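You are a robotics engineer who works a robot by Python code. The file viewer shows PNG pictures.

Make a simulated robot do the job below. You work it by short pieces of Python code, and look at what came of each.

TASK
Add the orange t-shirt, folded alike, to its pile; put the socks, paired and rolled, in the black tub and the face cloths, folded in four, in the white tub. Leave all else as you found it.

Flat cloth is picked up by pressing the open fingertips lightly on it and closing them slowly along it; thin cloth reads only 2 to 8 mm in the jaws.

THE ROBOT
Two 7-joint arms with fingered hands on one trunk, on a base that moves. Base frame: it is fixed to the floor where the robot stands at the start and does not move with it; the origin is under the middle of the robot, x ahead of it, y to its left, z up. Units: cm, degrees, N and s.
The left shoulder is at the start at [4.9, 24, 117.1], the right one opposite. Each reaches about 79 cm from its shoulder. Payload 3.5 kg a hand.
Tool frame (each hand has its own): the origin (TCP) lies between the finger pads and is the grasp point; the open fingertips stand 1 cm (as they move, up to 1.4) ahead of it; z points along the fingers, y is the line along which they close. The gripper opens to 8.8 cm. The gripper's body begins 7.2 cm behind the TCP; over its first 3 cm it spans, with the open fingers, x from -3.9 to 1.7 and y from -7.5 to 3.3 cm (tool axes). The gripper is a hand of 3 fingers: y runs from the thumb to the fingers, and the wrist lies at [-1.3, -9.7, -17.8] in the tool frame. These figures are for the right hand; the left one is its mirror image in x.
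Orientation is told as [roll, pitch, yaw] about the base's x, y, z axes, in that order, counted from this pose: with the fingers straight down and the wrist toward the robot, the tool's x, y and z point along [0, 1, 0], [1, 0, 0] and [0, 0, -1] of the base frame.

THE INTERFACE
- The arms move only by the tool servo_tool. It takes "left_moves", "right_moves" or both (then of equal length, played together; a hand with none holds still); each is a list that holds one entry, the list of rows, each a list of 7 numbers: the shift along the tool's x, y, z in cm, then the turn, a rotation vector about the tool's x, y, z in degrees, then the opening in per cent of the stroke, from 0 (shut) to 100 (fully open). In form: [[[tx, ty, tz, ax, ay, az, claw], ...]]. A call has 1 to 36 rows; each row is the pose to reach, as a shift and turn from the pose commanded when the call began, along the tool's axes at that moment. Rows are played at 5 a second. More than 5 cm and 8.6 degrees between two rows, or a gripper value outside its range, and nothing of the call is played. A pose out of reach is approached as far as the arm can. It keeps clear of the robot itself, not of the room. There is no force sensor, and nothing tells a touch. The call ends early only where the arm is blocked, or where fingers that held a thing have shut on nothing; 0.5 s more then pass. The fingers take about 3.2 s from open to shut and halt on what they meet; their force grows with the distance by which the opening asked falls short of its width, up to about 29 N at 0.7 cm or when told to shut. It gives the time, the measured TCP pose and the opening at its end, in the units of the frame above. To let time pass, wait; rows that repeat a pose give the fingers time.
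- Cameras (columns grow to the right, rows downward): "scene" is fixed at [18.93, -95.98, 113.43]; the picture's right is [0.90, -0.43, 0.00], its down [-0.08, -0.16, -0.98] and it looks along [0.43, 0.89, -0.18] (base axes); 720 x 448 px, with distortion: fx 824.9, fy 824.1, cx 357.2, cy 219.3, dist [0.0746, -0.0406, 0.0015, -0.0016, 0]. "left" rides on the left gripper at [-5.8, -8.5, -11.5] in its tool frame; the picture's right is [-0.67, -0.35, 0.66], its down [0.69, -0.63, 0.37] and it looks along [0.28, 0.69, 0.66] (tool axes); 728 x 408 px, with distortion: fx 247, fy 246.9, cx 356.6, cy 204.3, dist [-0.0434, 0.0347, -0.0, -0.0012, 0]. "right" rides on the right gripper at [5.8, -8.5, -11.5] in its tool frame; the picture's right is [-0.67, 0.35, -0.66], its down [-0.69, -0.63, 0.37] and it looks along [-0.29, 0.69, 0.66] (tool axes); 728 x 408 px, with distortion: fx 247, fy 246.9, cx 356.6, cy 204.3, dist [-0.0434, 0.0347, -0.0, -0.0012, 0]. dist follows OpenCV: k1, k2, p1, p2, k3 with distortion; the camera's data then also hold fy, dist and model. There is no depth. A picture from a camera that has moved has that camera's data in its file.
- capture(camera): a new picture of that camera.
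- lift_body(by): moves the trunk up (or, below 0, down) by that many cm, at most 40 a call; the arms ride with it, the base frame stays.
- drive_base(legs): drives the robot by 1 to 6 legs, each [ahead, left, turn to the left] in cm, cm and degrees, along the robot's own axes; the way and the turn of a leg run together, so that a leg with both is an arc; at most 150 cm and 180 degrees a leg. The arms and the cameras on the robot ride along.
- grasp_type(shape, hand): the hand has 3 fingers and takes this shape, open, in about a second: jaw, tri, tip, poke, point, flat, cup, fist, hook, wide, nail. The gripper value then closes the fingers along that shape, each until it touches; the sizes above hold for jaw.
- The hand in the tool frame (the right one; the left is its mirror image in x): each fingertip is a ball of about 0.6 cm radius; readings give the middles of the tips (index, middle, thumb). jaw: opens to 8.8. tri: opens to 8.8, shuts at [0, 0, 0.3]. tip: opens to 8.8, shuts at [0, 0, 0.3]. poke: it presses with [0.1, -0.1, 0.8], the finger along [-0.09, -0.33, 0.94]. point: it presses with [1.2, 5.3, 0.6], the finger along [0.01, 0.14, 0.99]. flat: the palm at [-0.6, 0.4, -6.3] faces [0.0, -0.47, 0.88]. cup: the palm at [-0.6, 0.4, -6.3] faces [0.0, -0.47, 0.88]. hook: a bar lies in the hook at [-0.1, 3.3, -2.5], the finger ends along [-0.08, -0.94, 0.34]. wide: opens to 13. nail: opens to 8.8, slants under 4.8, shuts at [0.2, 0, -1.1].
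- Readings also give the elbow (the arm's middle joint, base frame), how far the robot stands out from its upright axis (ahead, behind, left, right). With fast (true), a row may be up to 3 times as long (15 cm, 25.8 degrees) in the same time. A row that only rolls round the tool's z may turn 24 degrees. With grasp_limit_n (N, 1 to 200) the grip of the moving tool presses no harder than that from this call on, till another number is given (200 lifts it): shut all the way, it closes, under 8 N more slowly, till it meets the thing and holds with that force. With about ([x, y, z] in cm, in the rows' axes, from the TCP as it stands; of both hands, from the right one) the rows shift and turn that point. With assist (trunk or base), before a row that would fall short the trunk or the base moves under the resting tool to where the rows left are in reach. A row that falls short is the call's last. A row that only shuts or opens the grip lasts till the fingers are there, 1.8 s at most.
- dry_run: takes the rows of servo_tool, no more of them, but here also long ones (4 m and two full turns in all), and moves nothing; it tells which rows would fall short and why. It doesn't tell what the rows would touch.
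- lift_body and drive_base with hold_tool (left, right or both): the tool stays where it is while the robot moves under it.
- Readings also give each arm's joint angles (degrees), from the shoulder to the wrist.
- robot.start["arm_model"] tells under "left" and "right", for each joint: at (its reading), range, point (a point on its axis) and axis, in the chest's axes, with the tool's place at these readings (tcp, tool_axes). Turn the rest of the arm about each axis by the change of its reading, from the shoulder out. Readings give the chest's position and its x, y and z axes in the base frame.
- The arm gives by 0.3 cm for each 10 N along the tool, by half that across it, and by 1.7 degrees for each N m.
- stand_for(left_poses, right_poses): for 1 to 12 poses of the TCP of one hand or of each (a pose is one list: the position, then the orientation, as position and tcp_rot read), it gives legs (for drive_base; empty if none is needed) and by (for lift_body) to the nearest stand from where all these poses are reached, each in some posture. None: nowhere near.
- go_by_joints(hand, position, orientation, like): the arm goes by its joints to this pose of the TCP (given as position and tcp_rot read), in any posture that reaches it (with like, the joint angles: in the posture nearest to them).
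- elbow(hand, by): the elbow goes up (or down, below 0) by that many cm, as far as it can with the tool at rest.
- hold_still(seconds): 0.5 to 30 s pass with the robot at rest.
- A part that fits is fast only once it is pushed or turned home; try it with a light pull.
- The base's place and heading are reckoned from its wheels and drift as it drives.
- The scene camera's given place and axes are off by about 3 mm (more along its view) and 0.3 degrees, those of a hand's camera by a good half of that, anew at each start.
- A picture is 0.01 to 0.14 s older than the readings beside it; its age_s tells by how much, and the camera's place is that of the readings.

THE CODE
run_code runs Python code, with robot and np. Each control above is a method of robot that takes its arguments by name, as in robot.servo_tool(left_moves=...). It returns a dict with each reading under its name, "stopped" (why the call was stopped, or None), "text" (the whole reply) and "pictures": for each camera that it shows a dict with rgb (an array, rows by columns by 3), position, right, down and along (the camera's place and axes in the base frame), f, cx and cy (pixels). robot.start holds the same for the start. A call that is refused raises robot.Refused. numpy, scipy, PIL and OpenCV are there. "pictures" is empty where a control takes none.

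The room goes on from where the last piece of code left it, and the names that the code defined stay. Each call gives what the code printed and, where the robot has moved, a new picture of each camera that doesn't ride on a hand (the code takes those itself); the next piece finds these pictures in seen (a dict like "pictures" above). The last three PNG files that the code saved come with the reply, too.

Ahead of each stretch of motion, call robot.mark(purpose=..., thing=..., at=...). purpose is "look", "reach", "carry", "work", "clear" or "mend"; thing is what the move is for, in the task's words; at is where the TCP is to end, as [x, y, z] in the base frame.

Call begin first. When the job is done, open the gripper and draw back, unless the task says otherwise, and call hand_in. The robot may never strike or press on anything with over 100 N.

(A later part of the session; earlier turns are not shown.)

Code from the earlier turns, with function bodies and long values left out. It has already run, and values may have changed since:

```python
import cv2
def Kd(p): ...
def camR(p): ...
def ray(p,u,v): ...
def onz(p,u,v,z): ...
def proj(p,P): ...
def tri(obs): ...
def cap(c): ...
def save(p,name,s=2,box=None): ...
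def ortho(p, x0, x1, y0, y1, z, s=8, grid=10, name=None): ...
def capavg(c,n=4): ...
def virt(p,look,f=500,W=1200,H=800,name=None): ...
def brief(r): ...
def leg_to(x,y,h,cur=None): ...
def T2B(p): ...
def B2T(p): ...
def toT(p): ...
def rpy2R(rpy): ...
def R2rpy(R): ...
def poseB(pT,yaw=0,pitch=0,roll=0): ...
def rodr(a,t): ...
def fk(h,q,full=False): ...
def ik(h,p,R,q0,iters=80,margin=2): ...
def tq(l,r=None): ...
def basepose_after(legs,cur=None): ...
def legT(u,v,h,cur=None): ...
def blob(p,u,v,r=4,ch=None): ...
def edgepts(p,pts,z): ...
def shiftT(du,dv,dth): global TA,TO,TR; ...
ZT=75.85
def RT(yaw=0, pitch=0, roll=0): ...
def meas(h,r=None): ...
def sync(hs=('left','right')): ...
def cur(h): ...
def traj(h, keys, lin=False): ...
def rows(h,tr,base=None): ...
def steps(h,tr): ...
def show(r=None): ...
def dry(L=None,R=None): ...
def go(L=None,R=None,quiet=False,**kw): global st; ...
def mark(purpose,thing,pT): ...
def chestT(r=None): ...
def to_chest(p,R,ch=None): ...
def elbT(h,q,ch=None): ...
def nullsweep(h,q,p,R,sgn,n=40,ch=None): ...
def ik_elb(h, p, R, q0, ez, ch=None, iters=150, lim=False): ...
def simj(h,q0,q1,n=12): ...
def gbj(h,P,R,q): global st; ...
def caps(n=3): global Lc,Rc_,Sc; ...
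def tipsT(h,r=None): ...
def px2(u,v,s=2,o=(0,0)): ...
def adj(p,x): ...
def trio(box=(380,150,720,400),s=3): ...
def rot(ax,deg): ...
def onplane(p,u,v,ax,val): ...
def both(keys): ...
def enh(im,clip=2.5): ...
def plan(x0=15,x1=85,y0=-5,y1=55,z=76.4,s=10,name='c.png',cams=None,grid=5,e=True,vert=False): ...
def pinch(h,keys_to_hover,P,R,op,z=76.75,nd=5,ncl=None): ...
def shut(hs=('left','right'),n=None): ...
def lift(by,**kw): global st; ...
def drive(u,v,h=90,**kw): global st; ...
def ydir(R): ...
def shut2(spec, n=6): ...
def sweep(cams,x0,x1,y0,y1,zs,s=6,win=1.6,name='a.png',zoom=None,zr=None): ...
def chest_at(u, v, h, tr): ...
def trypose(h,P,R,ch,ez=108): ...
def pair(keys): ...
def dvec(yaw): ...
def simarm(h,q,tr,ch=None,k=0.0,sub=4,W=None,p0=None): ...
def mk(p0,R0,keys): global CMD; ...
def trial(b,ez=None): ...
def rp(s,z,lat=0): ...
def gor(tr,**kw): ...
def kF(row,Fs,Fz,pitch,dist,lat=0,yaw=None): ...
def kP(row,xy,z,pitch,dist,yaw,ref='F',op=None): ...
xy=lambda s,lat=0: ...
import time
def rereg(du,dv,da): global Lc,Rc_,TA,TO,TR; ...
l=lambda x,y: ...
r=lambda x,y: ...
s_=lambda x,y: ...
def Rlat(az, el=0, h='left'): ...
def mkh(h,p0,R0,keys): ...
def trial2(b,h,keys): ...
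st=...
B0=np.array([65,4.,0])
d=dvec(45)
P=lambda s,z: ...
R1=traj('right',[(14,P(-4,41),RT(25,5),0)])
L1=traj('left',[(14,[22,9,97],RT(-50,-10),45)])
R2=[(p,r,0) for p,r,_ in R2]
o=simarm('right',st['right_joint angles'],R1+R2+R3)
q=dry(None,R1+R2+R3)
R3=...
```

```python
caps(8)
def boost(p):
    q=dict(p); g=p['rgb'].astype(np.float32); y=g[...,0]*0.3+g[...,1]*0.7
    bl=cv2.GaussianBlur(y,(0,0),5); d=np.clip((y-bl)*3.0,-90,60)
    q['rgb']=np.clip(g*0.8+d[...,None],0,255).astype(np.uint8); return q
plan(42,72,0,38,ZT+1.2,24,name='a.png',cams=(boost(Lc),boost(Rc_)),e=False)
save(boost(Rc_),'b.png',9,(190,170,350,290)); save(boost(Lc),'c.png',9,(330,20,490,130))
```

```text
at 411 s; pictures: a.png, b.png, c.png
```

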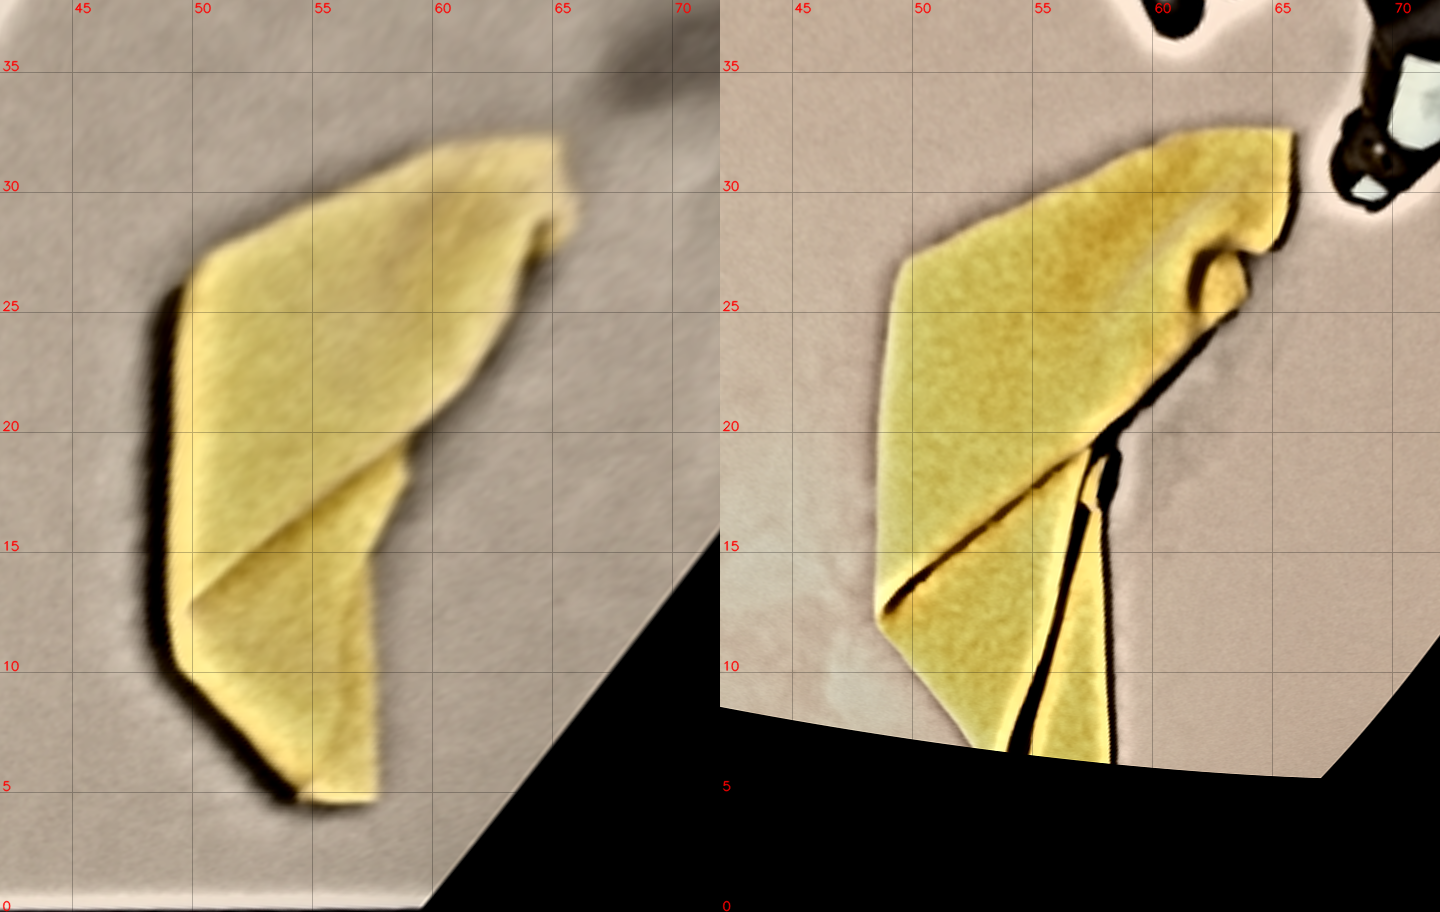

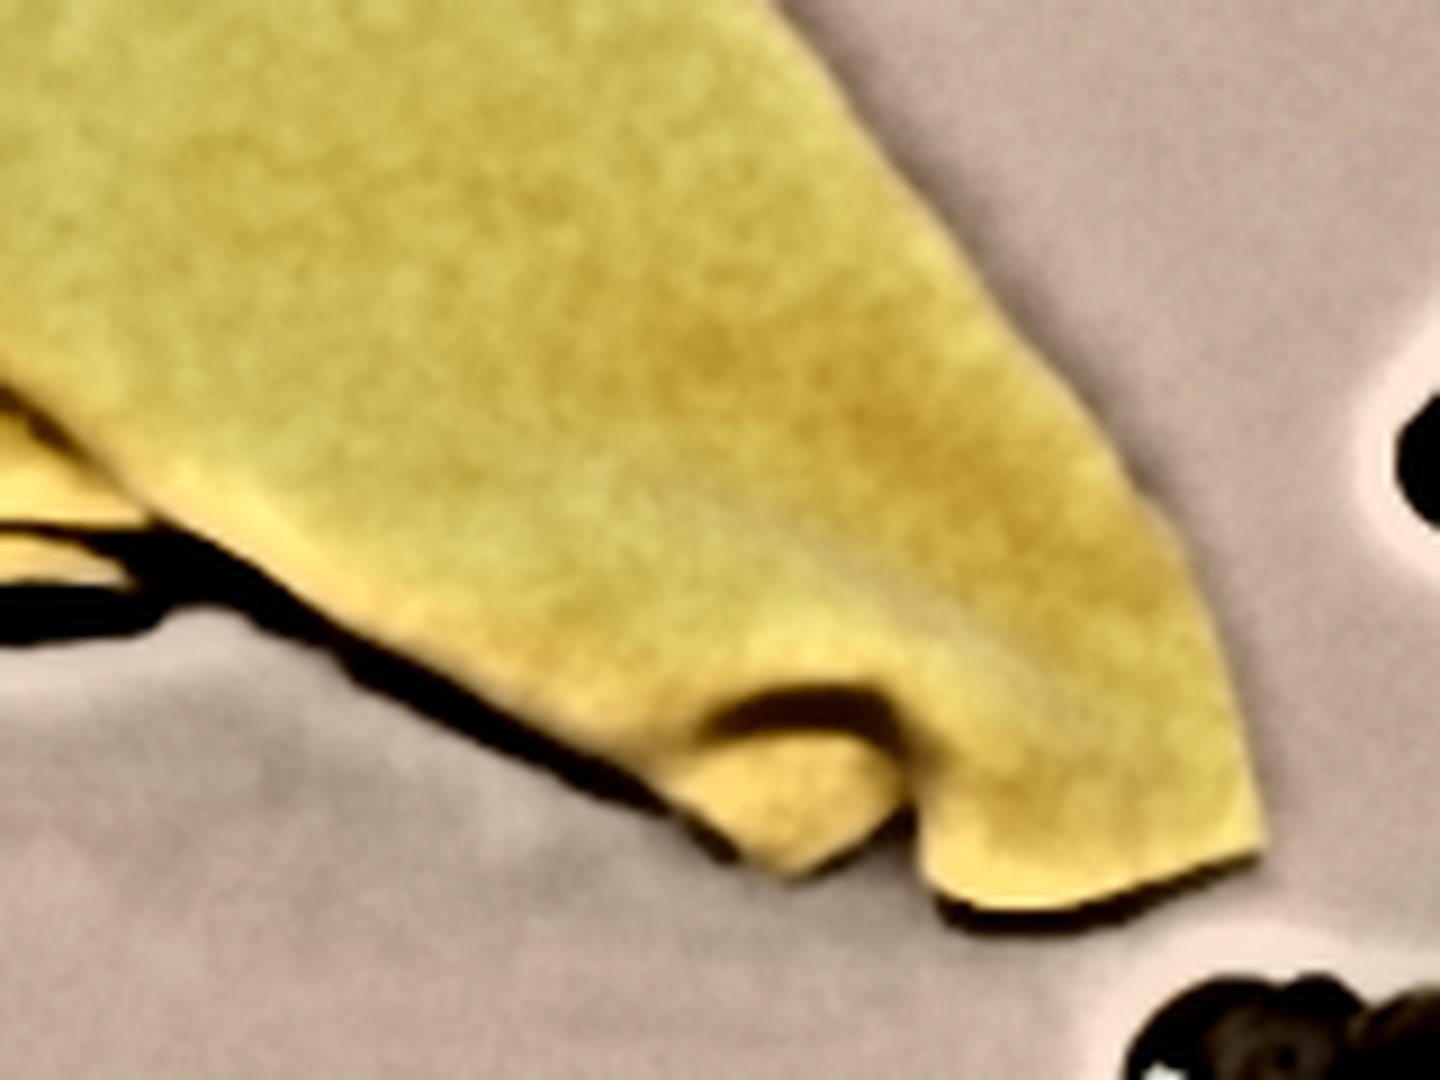

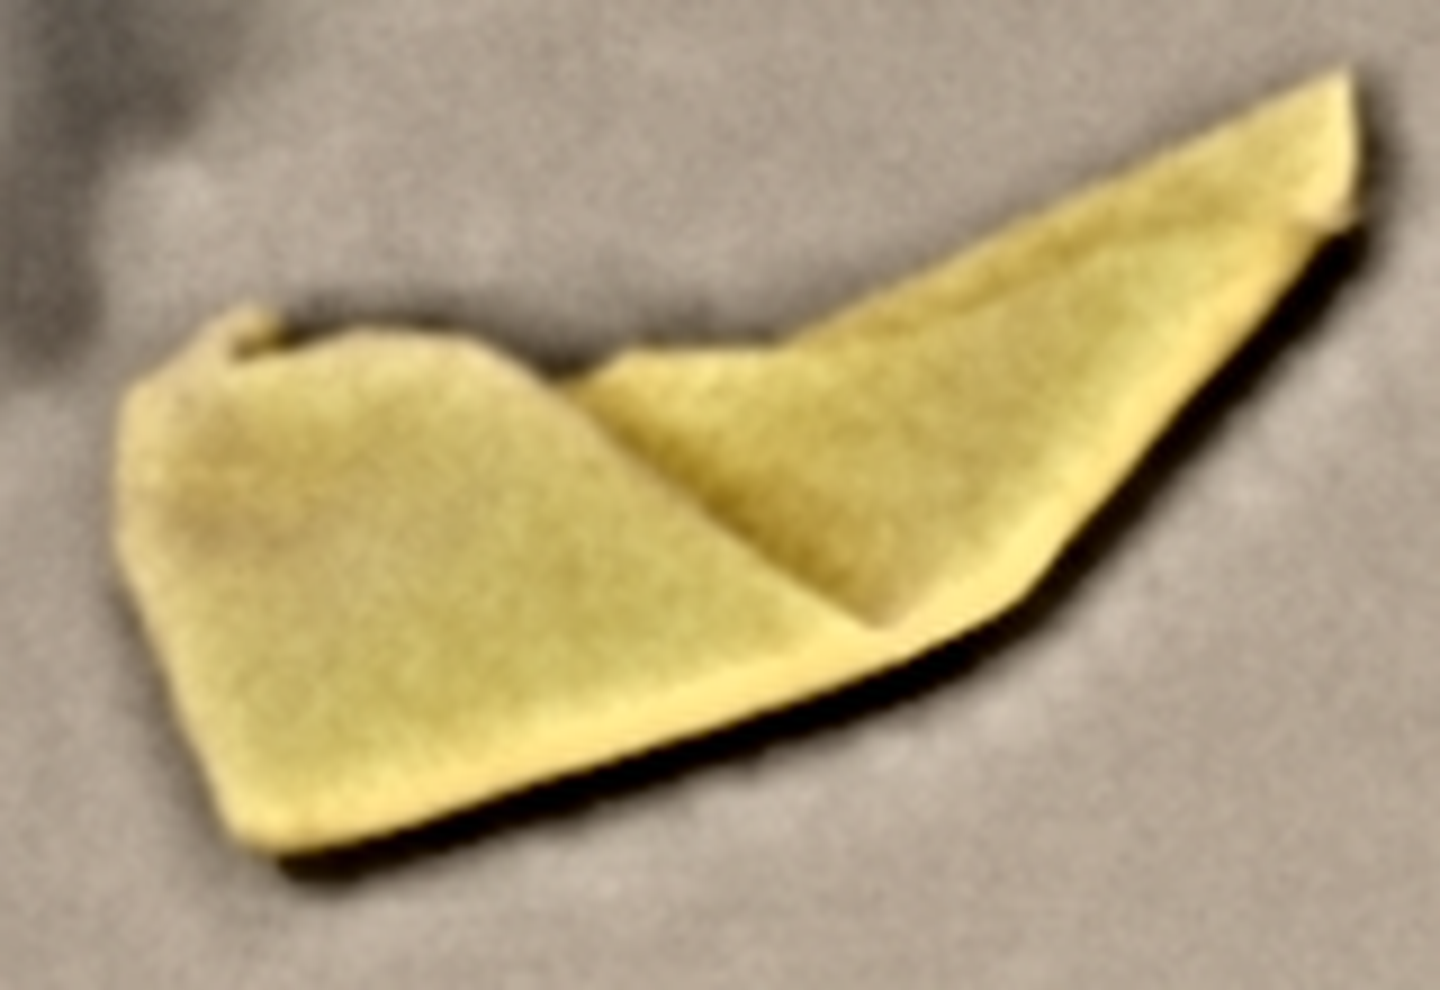

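```python
mark('mend','face cloths',[64.6,30.4,77])
drive(58,-24,90); show()
L=traj('left',[(12,[63.5,29.5,82],RT(-80,0),45)])
R=traj('right',[(12,[80,22,96],RT(50,-12),45)])
for h,t in (('left',L),('right',R)): print(simarm(h,st[h+'_joint angles'],t)[-1])
q=dry(L,R)
if 'every row is in reach' in q['text']:
    go(L,R); caps(3); trio(); plan(42,77,0,38,ZT+1.0,22,cams=(boost(Lc),boost(Rc_)),e=False)
```

```text
left T [39.45 15.75 96.97] err [0. 0. 0.] rot err 0.0 w 3.98 elb [ 10.   3. 102.] q [56, 66, -16, 134, 125, -115, 59]
right T [79.51 32.64 94.92] err [0. 0. 0.] rot err 0.0 w 4.0 elb [ 98.  10. 102.] q [70, 50, -26, 92, 113, -126, 52]
t 412.7 base [ 57.9 -24.3] 89.9 chest [ 57.9 -20.2 108.9] bow 12.6 [-17.0, 28.5]
(array([ 6.14412129e+01,  1.10370143e+01, -2.82572696e+01,  8.00447308e+01,
        8.50954068e+01, -9.84990897e+01,  1.17926990e-02]), array([35.03621518,  9.37743853, 90.37779597]), np.float64(3.597225832479742e-09), array([53.73908846, 29.05821847, 99.78580108]))
(array([  54.91876876,   60.18843303,  -14.7359397 ,  118.70217429,
        123.65897053, -121.4988517 ,   48.00050121]), array([103.99144724,   3.80752908, 100.05601619]), np.float64(1.0709550065328585e-10), array([ 85.2391653 ,  19.24264679, 115.40155044]))
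left (np.float64(2.6), np.float64(2.6)) 12
right (np.float64(0.9), np.float64(1.4)) 12
every row is in reach
left fingertips at the last pose, as now bent (base frame): [[129.8, 6.1, 81.7], [129.5, 7.5, 81.7], [124.6, 5.5, 81.8]]
right fingertips at the last pose, as now bent (base frame): [[141.6, 0.1, 95.3], [142.5, 1.4, 95.2], [145.9, -2.5, 96.4]]
left T [63.45 29.45 82.01] err [-0.05 -0.05  0.01] rot err 0.0 w 3.98 elb [34. 10. 91.] q [62, 13, -31, 81, 86, -97, 1]
right T [79.85 21.91 96.06] err [-0.15 -0.09  0.06] rot err 0.0 w 4.0 elb [104.   3. 101.] q [55, 61, -15, 119, 124, -121, 48]
t 416.4 base [ 57.9 -24.3] 89.9 chest [ 57.9 -20.2 108.8] bow 12.5 [-17.0, 28.5]
at 416 s; pictures: scene, a.png, b.png, c.png
```

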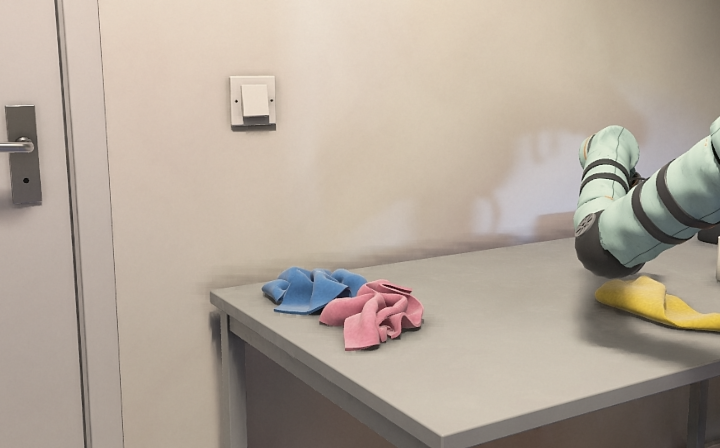

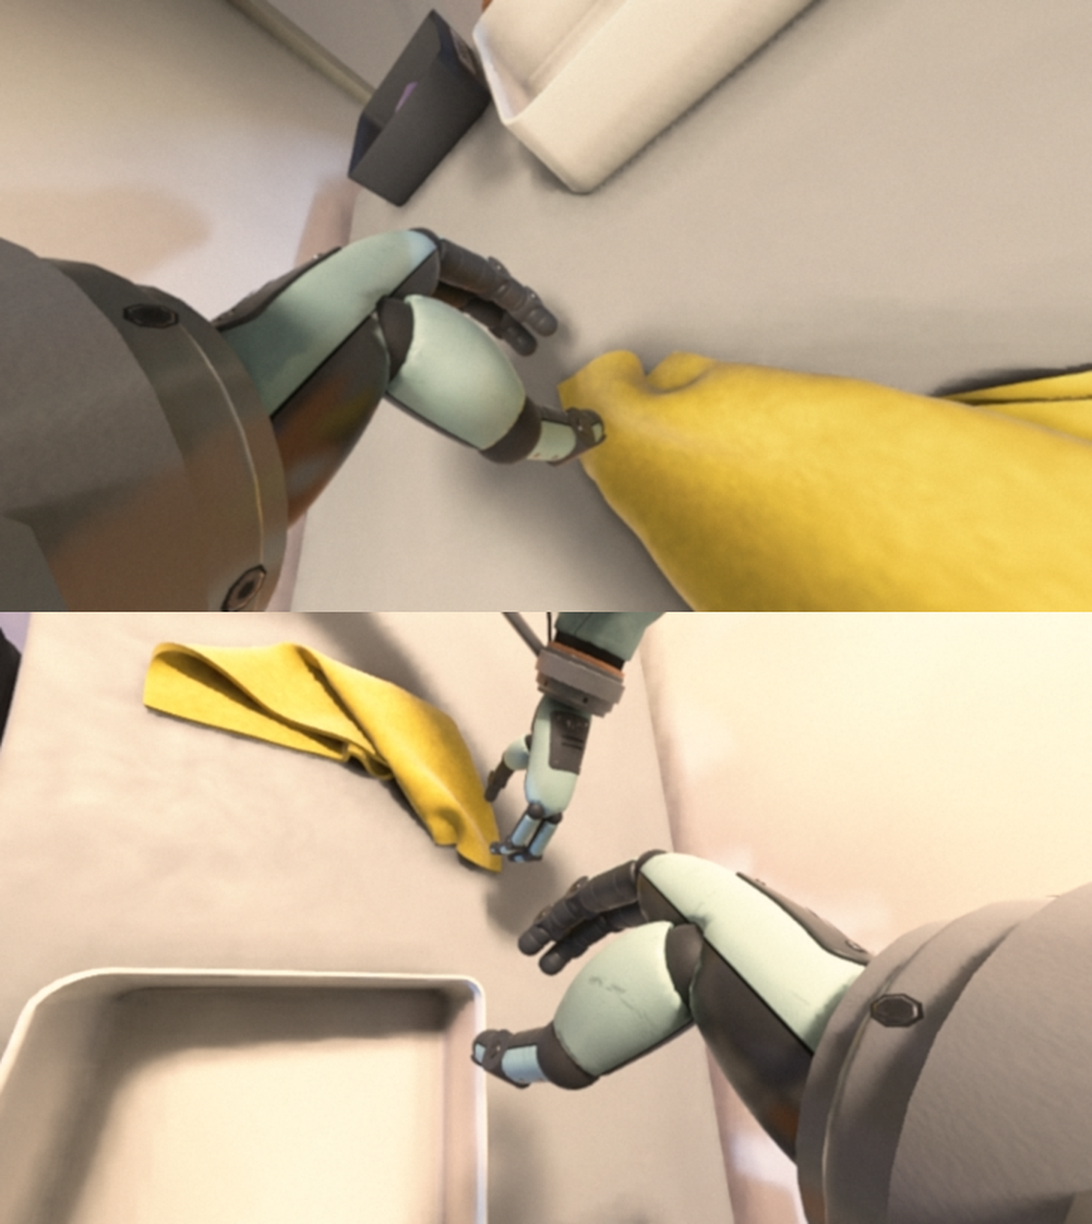

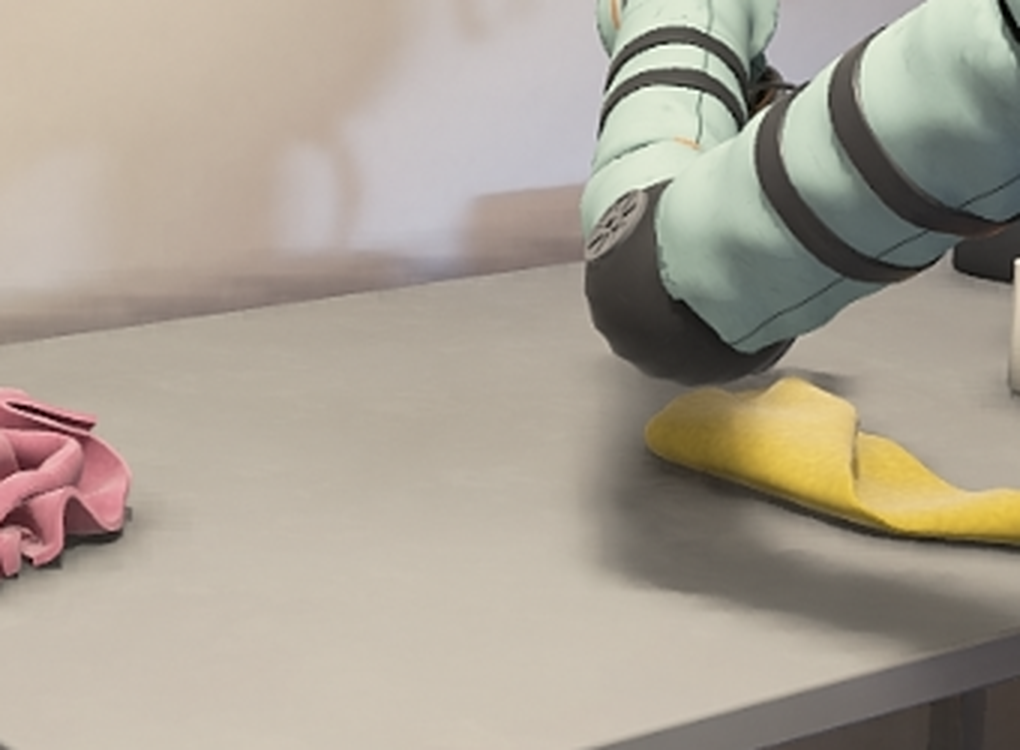

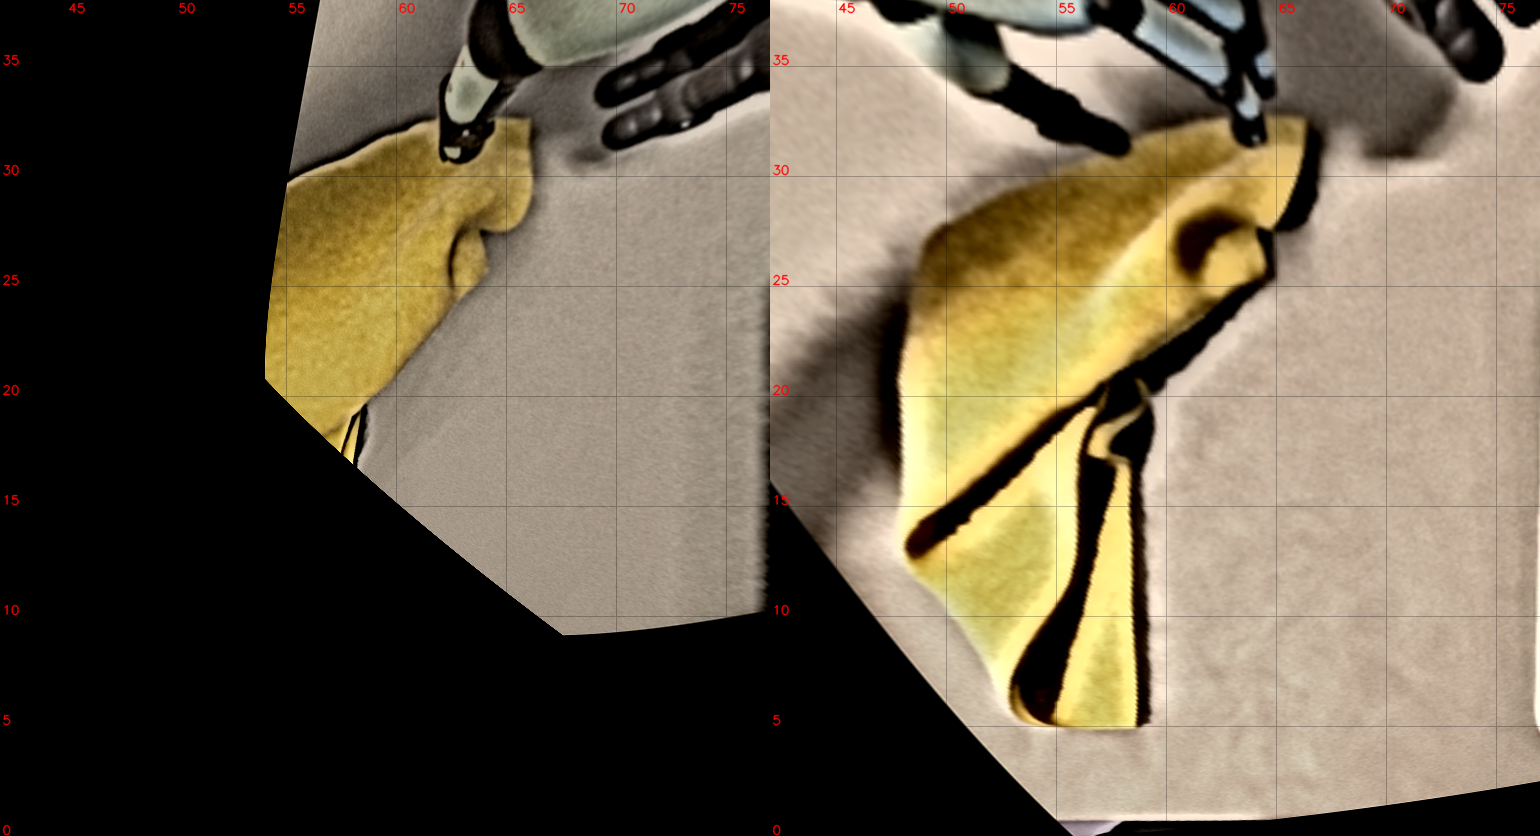

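```python
def gol(tr,**kw):
    o=simarm('left',st['left_joint angles'],tr); E=np.array([x[1] for x in o]); i=E[:,2].argmin()
    print('steps',steps('left',tr),'lowest elbow',E[i].round(0),'max err %.2f'%max(x[2] for x in o),'qend',o[-1][0].round(0))
    return go(tr,None,**kw)
Rg=RT(-85,0)
gol(traj('left',[(3,[64.8,30.4,78.5],Rg,45),(5,[64.8,30.4,76.9],Rg,45),(12,[64.8,30.4,76.9],Rg,0)]),grasp_limit_n=12)
mark('work','face cloths',[42,34,88])
gol(traj('left',[(5,[61,29.5,87],RT(-75,0),0),(10,[52,30,94],RT(-55,0),0),(15,[42,34,88],RT(-35,5),0)]))
caps(3); trio(); plan(35,75,0,40,ZT+1.0,19,cams=(boost(Lc),boost(Rc_)),e=False)
```

```text
steps (np.float64(1.5), np.float64(1.7)) lowest elbow [37.  9. 90.] max err 0.00 qend [ 62.   8. -31.  68.  84. -90. -15.]
left T [64.79 30.36 76.99] err [-0.01 -0.04  0.09] rot err 0.4 w 1.04 elb [35. 10. 92.] q [64, 12, -38, 69, 88, -85, -13]
right T [79.86 21.9  96.07] err [-0.14 -0.1   0.07] rot err 0.0 w 4.0 elb [104.   3. 101.] q [55, 61, -15, 119, 124, -121, 48]
t 420.2 base [ 57.9 -24.3] 89.9 chest [ 57.9 -20.3 108.9] bow 12.5 [-17.0, 28.5]
steps (np.float64(3.2), np.float64(4.1)) lowest elbow [34. 10. 92.] max err 0.00 qend [ 52.  45. -23. 104.  80. -89.  36.]
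left T [41.86 33.87 88.01] err [-0.14 -0.13  0.01] rot err 0.3 w 0.56 elb [17.  5. 94.] q [52, 46, -23, 105, 81, -89, 37]
right T [79.8  21.9  96.09] err [-0.2  -0.1   0.09] rot err 0.0 w 4.0 elb [104.   4. 101.] q [55, 61, -15, 119, 124, -121, 48]
t 423.8 base [ 57.9 -24.3] 89.9 chest [ 57.8 -20.3 108.8] bow 12.5 [-17.0, 28.5]
at 424 s; pictures: scene, a.png, b.png, c.png
```

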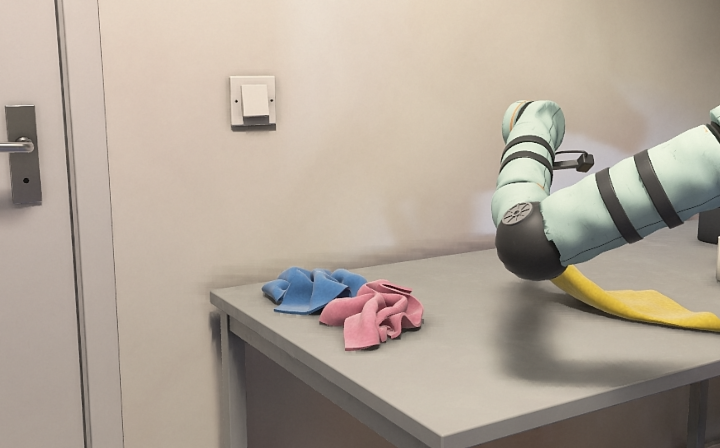

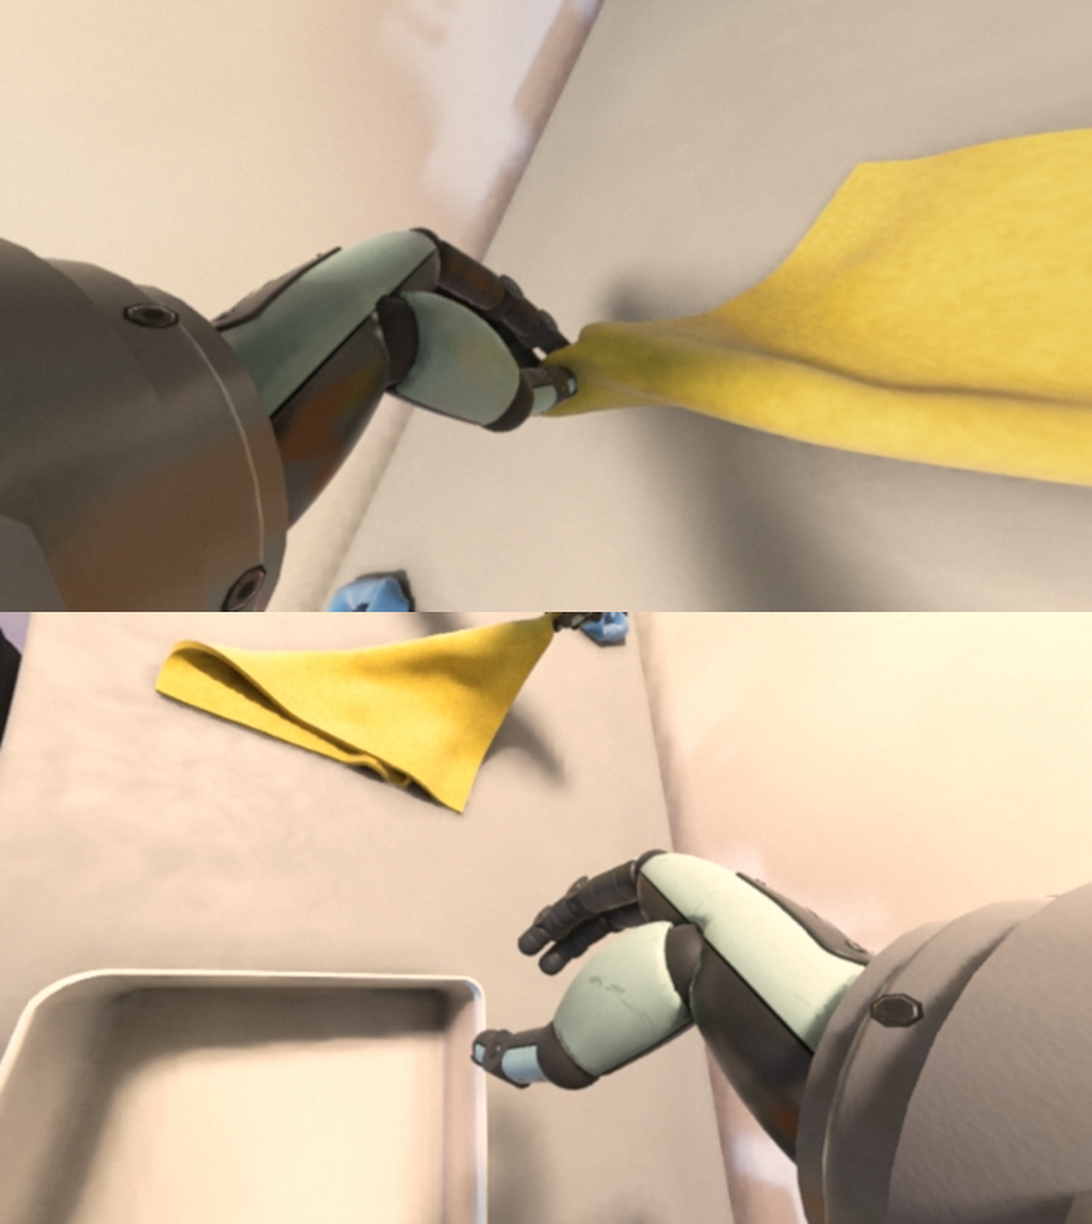

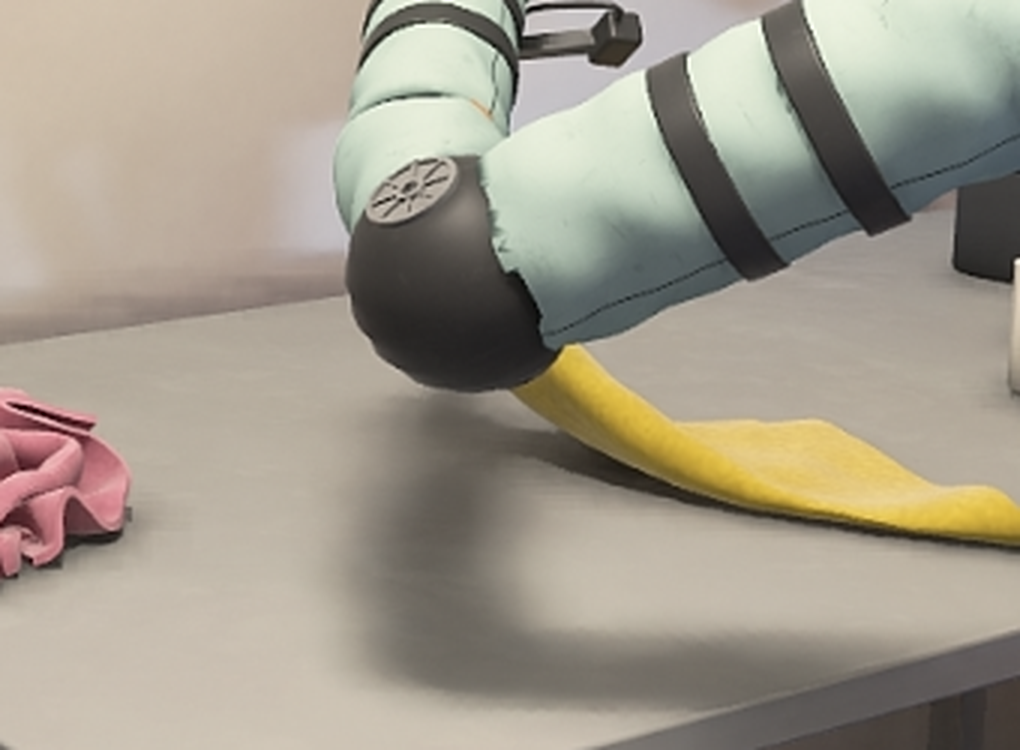

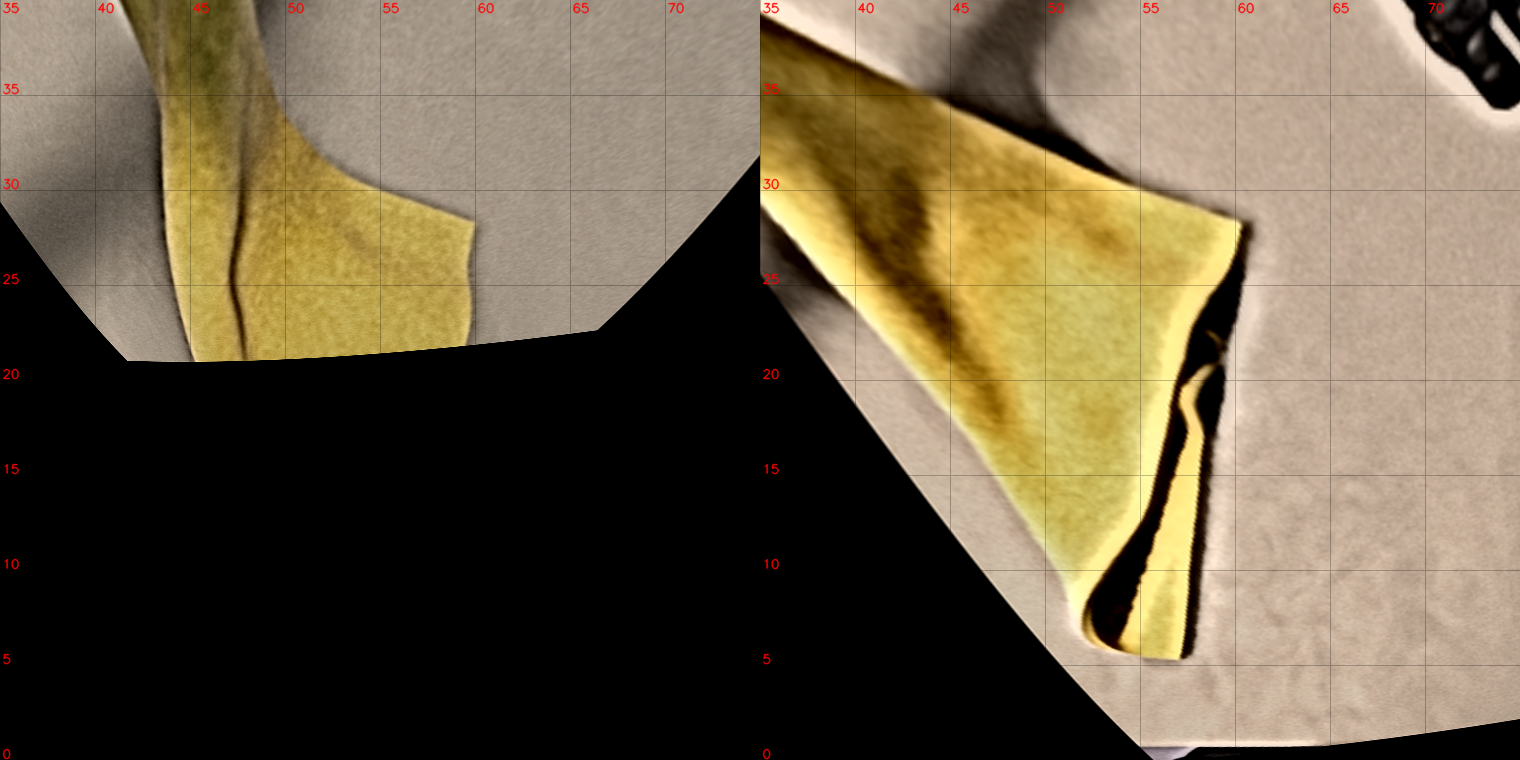

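```python
mark('reach','face cloths',[57.9,27.9,77])
Rg=RT(-14,0)
R=traj('right',[(9,[58.4,27.6,83],Rg,39),(12,[57.9,27.9,78.3],Rg,39),(14,[57.9,27.9,76.9],Rg,39),(20,[57.9,27.9,76.9],Rg,0)])
o=simarm('right',st['right_joint angles'],R)
for i in (4,8,13): print(o[i][0].round(0),o[i][1].round(0),o[i][2].round(2),o[i][3].round(0))
q=dry(None,R)
```

```text
[  68.   37.  -45.  115.   86. -123.   99.] [92. 11. 97.] 0.0 [ 66.  18. 108.]
[  70.   23.  -57.  102.   74. -135.  137.] [85. 12. 95.] 0.0 [ 57.  18. 101.]
[  67.   22.  -62.   96.   62. -121.  130.] [84. 11. 93.] 0.0 [57. 18. 95.]
right (np.float64(4.3), np.float64(7.2)) 20
every row is in reach
right fingertips at the last pose, as now bent (base frame): [[121.6, 6.8, 76.7], [123.1, 6.6, 76.7], [121.0, 1.7, 76.8]]
at 424 s; pictures: scene
```

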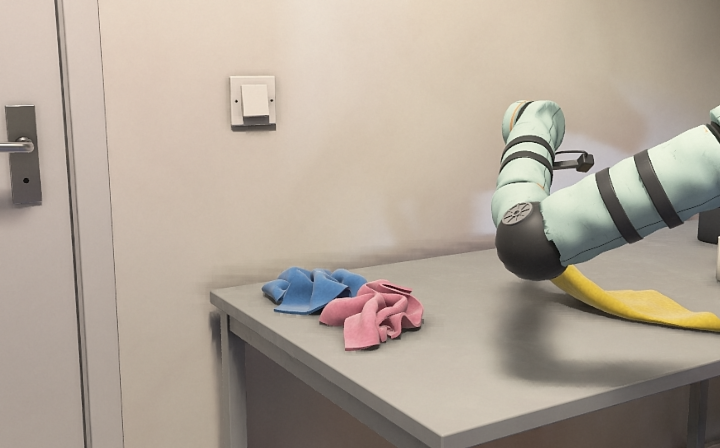

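```python
st=robot.elbow(hand='right',by=14); sync(['right'])
R=traj('right',[(9,[58.4,27.6,83],Rg,39),(12,[57.9,27.9,78.3],Rg,39),(14,[57.9,27.9,76.9],Rg,39),(20,[57.9,27.9,76.9],Rg,0)])
o=simarm('right',st['right_joint angles'],R); print(o[-1])
if min(x[1][2] for x in o)>96:
    gor(R,grasp_limit_n=12)
    mark('work','face cloths',[66,27,108])
    L=traj('left',[(6,[41.5,32,93],RT(-22,5),0)]); R=traj('right',[(6,[63,28,88],RT(-6,3),0)])
    go(L,R); caps(2); trio()
```

```text
(array([  89.69910714,   27.69637593,  -89.7905861 ,   96.61076978,
         73.42965049, -101.34271674,  142.65032737]), array([ 83.8711688 ,  15.22294131, 103.79423118]), np.float64(2.8674508695259733e-14), array([56.79005384, 18.19253641, 94.67734401]))
steps (np.float64(4.2), np.float64(7.2)) lowest elbow [ 84.  15. 104.] max err 0.00 qend [  90.   28.  -90.   97.   73. -101.  143.]
left T [41.77 33.9  87.99] err [-0.23 -0.1  -0.01] rot err 0.3 w 0.56 elb [17.  5. 94.] q [52, 45, -23, 105, 80, -89, 37]
right T [57.79 27.87 76.96] err [-0.11 -0.03  0.06] rot err 0.2 w 1.23 elb [ 84.  15. 104.] q [89, 28, -89, 98, 74, -103, 143]
t 430.1 base [ 57.9 -24.3] 89.9 chest [ 57.7 -20.3 108.9] bow 12.5 [-17.0, 28.5]
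left T [41.39 31.91 93.01] err [-0.11 -0.09  0.01] rot err 0.2 w 0.56 elb [16.  6. 97.] q [57, 50, -25, 115, 81, -101, 63]
right T [63.02 27.93 88.06] err [ 0.02 -0.07  0.06] rot err 0.2 w 0.53 elb [ 91.  14. 111.] q [98, 46, -83, 115, 81, -103, 134]
t 432.4 base [ 57.9 -24.3] 89.9 chest [ 57.7 -20.2 108.9] bow 12.5 [-17.0, 28.5]
at 432 s; pictures: scene, a.png, b.png
```

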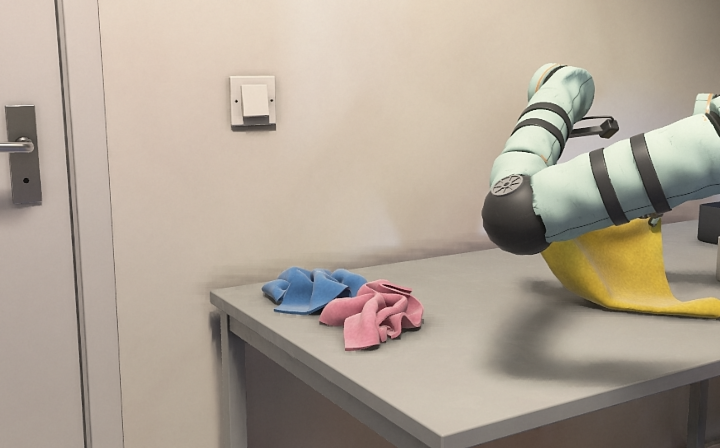

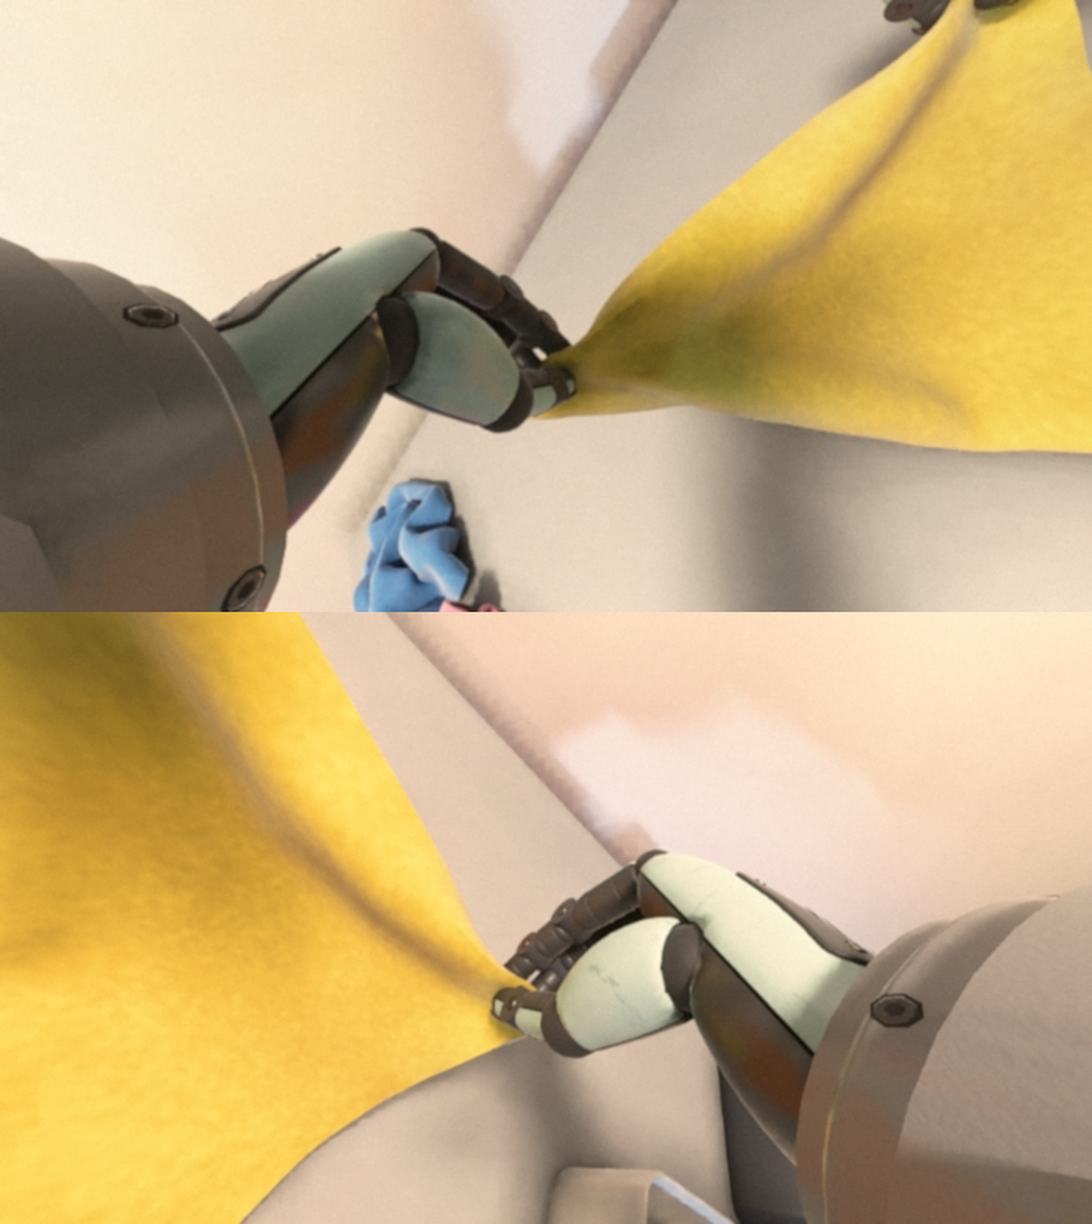

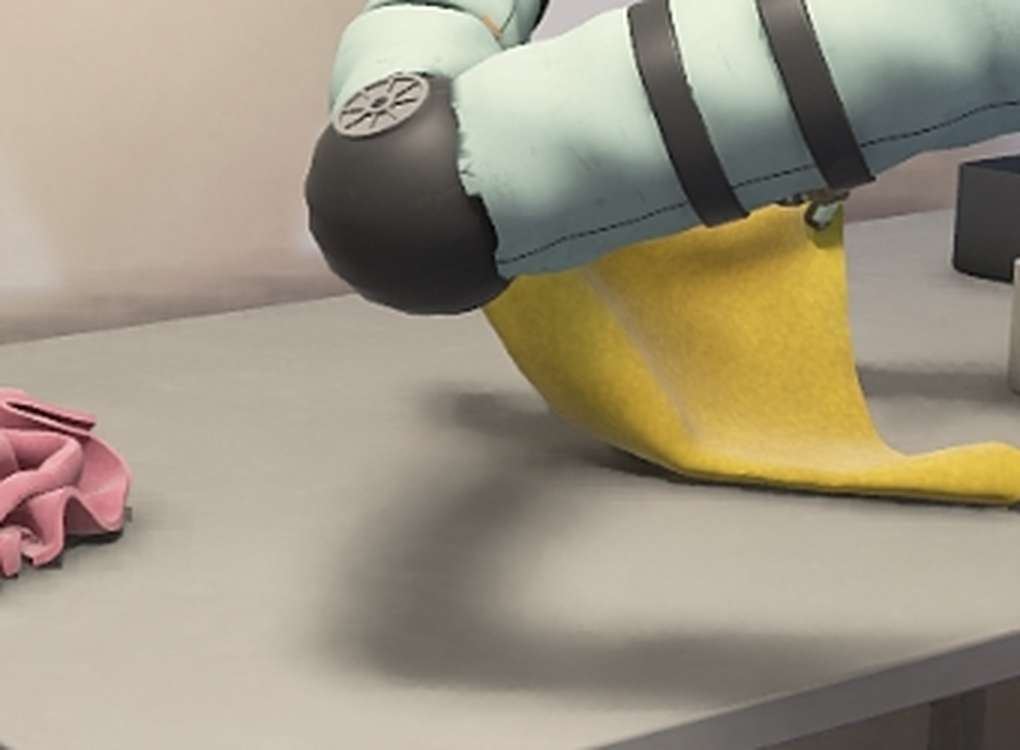

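```python
L=traj('left',[(10,[45.4,27,109],RT(0,0),0)]); R=traj('right',[(10,[70.4,27,109],RT(0,0),0)])
q=dry(L,R)
if 'every row is in reach' in q['text']:
    go(L,R,quiet=True); drive(49,-34,90); show(); time.sleep(1); caps(1); trio((440,60,720,400),3)
```

```text
left (np.float64(1.7), np.float64(2.3)) 10
right (np.float64(2.2), np.float64(0.7)) 10
every row is in reach
left fingertips at the last pose, as now bent (base frame): [[109.6, 3.7, 108.7], [108.1, 3.6, 108.8], [109.0, 2.4, 108.9]]
right fingertips at the last pose, as now bent (base frame): [[133.8, 4.5, 108.7], [135.2, 4.5, 108.8], [134.1, 3.1, 108.8]]
left T [ 36.66  17.19 109.19] err [0. 0. 0.] rot err 0.0 w 0.53 elb [ 10.   2. 115.] q [98, 58, -45, 114, 120, -132, 119]
right T [ 61.43  17.2  109.24] err [0. 0. 0.] rot err 0.0 w 0.28 elb [ 90.  -2. 122.] q [116, 67, -69, 115, 115, -106, 108]
t 436.6 base [ 48.1 -33.5] 89.5 chest [ 48.7 -29.8 108.8] bow 12.5 [-16.9, 28.6]
at 438 s; pictures: scene, a.png, b.png
```

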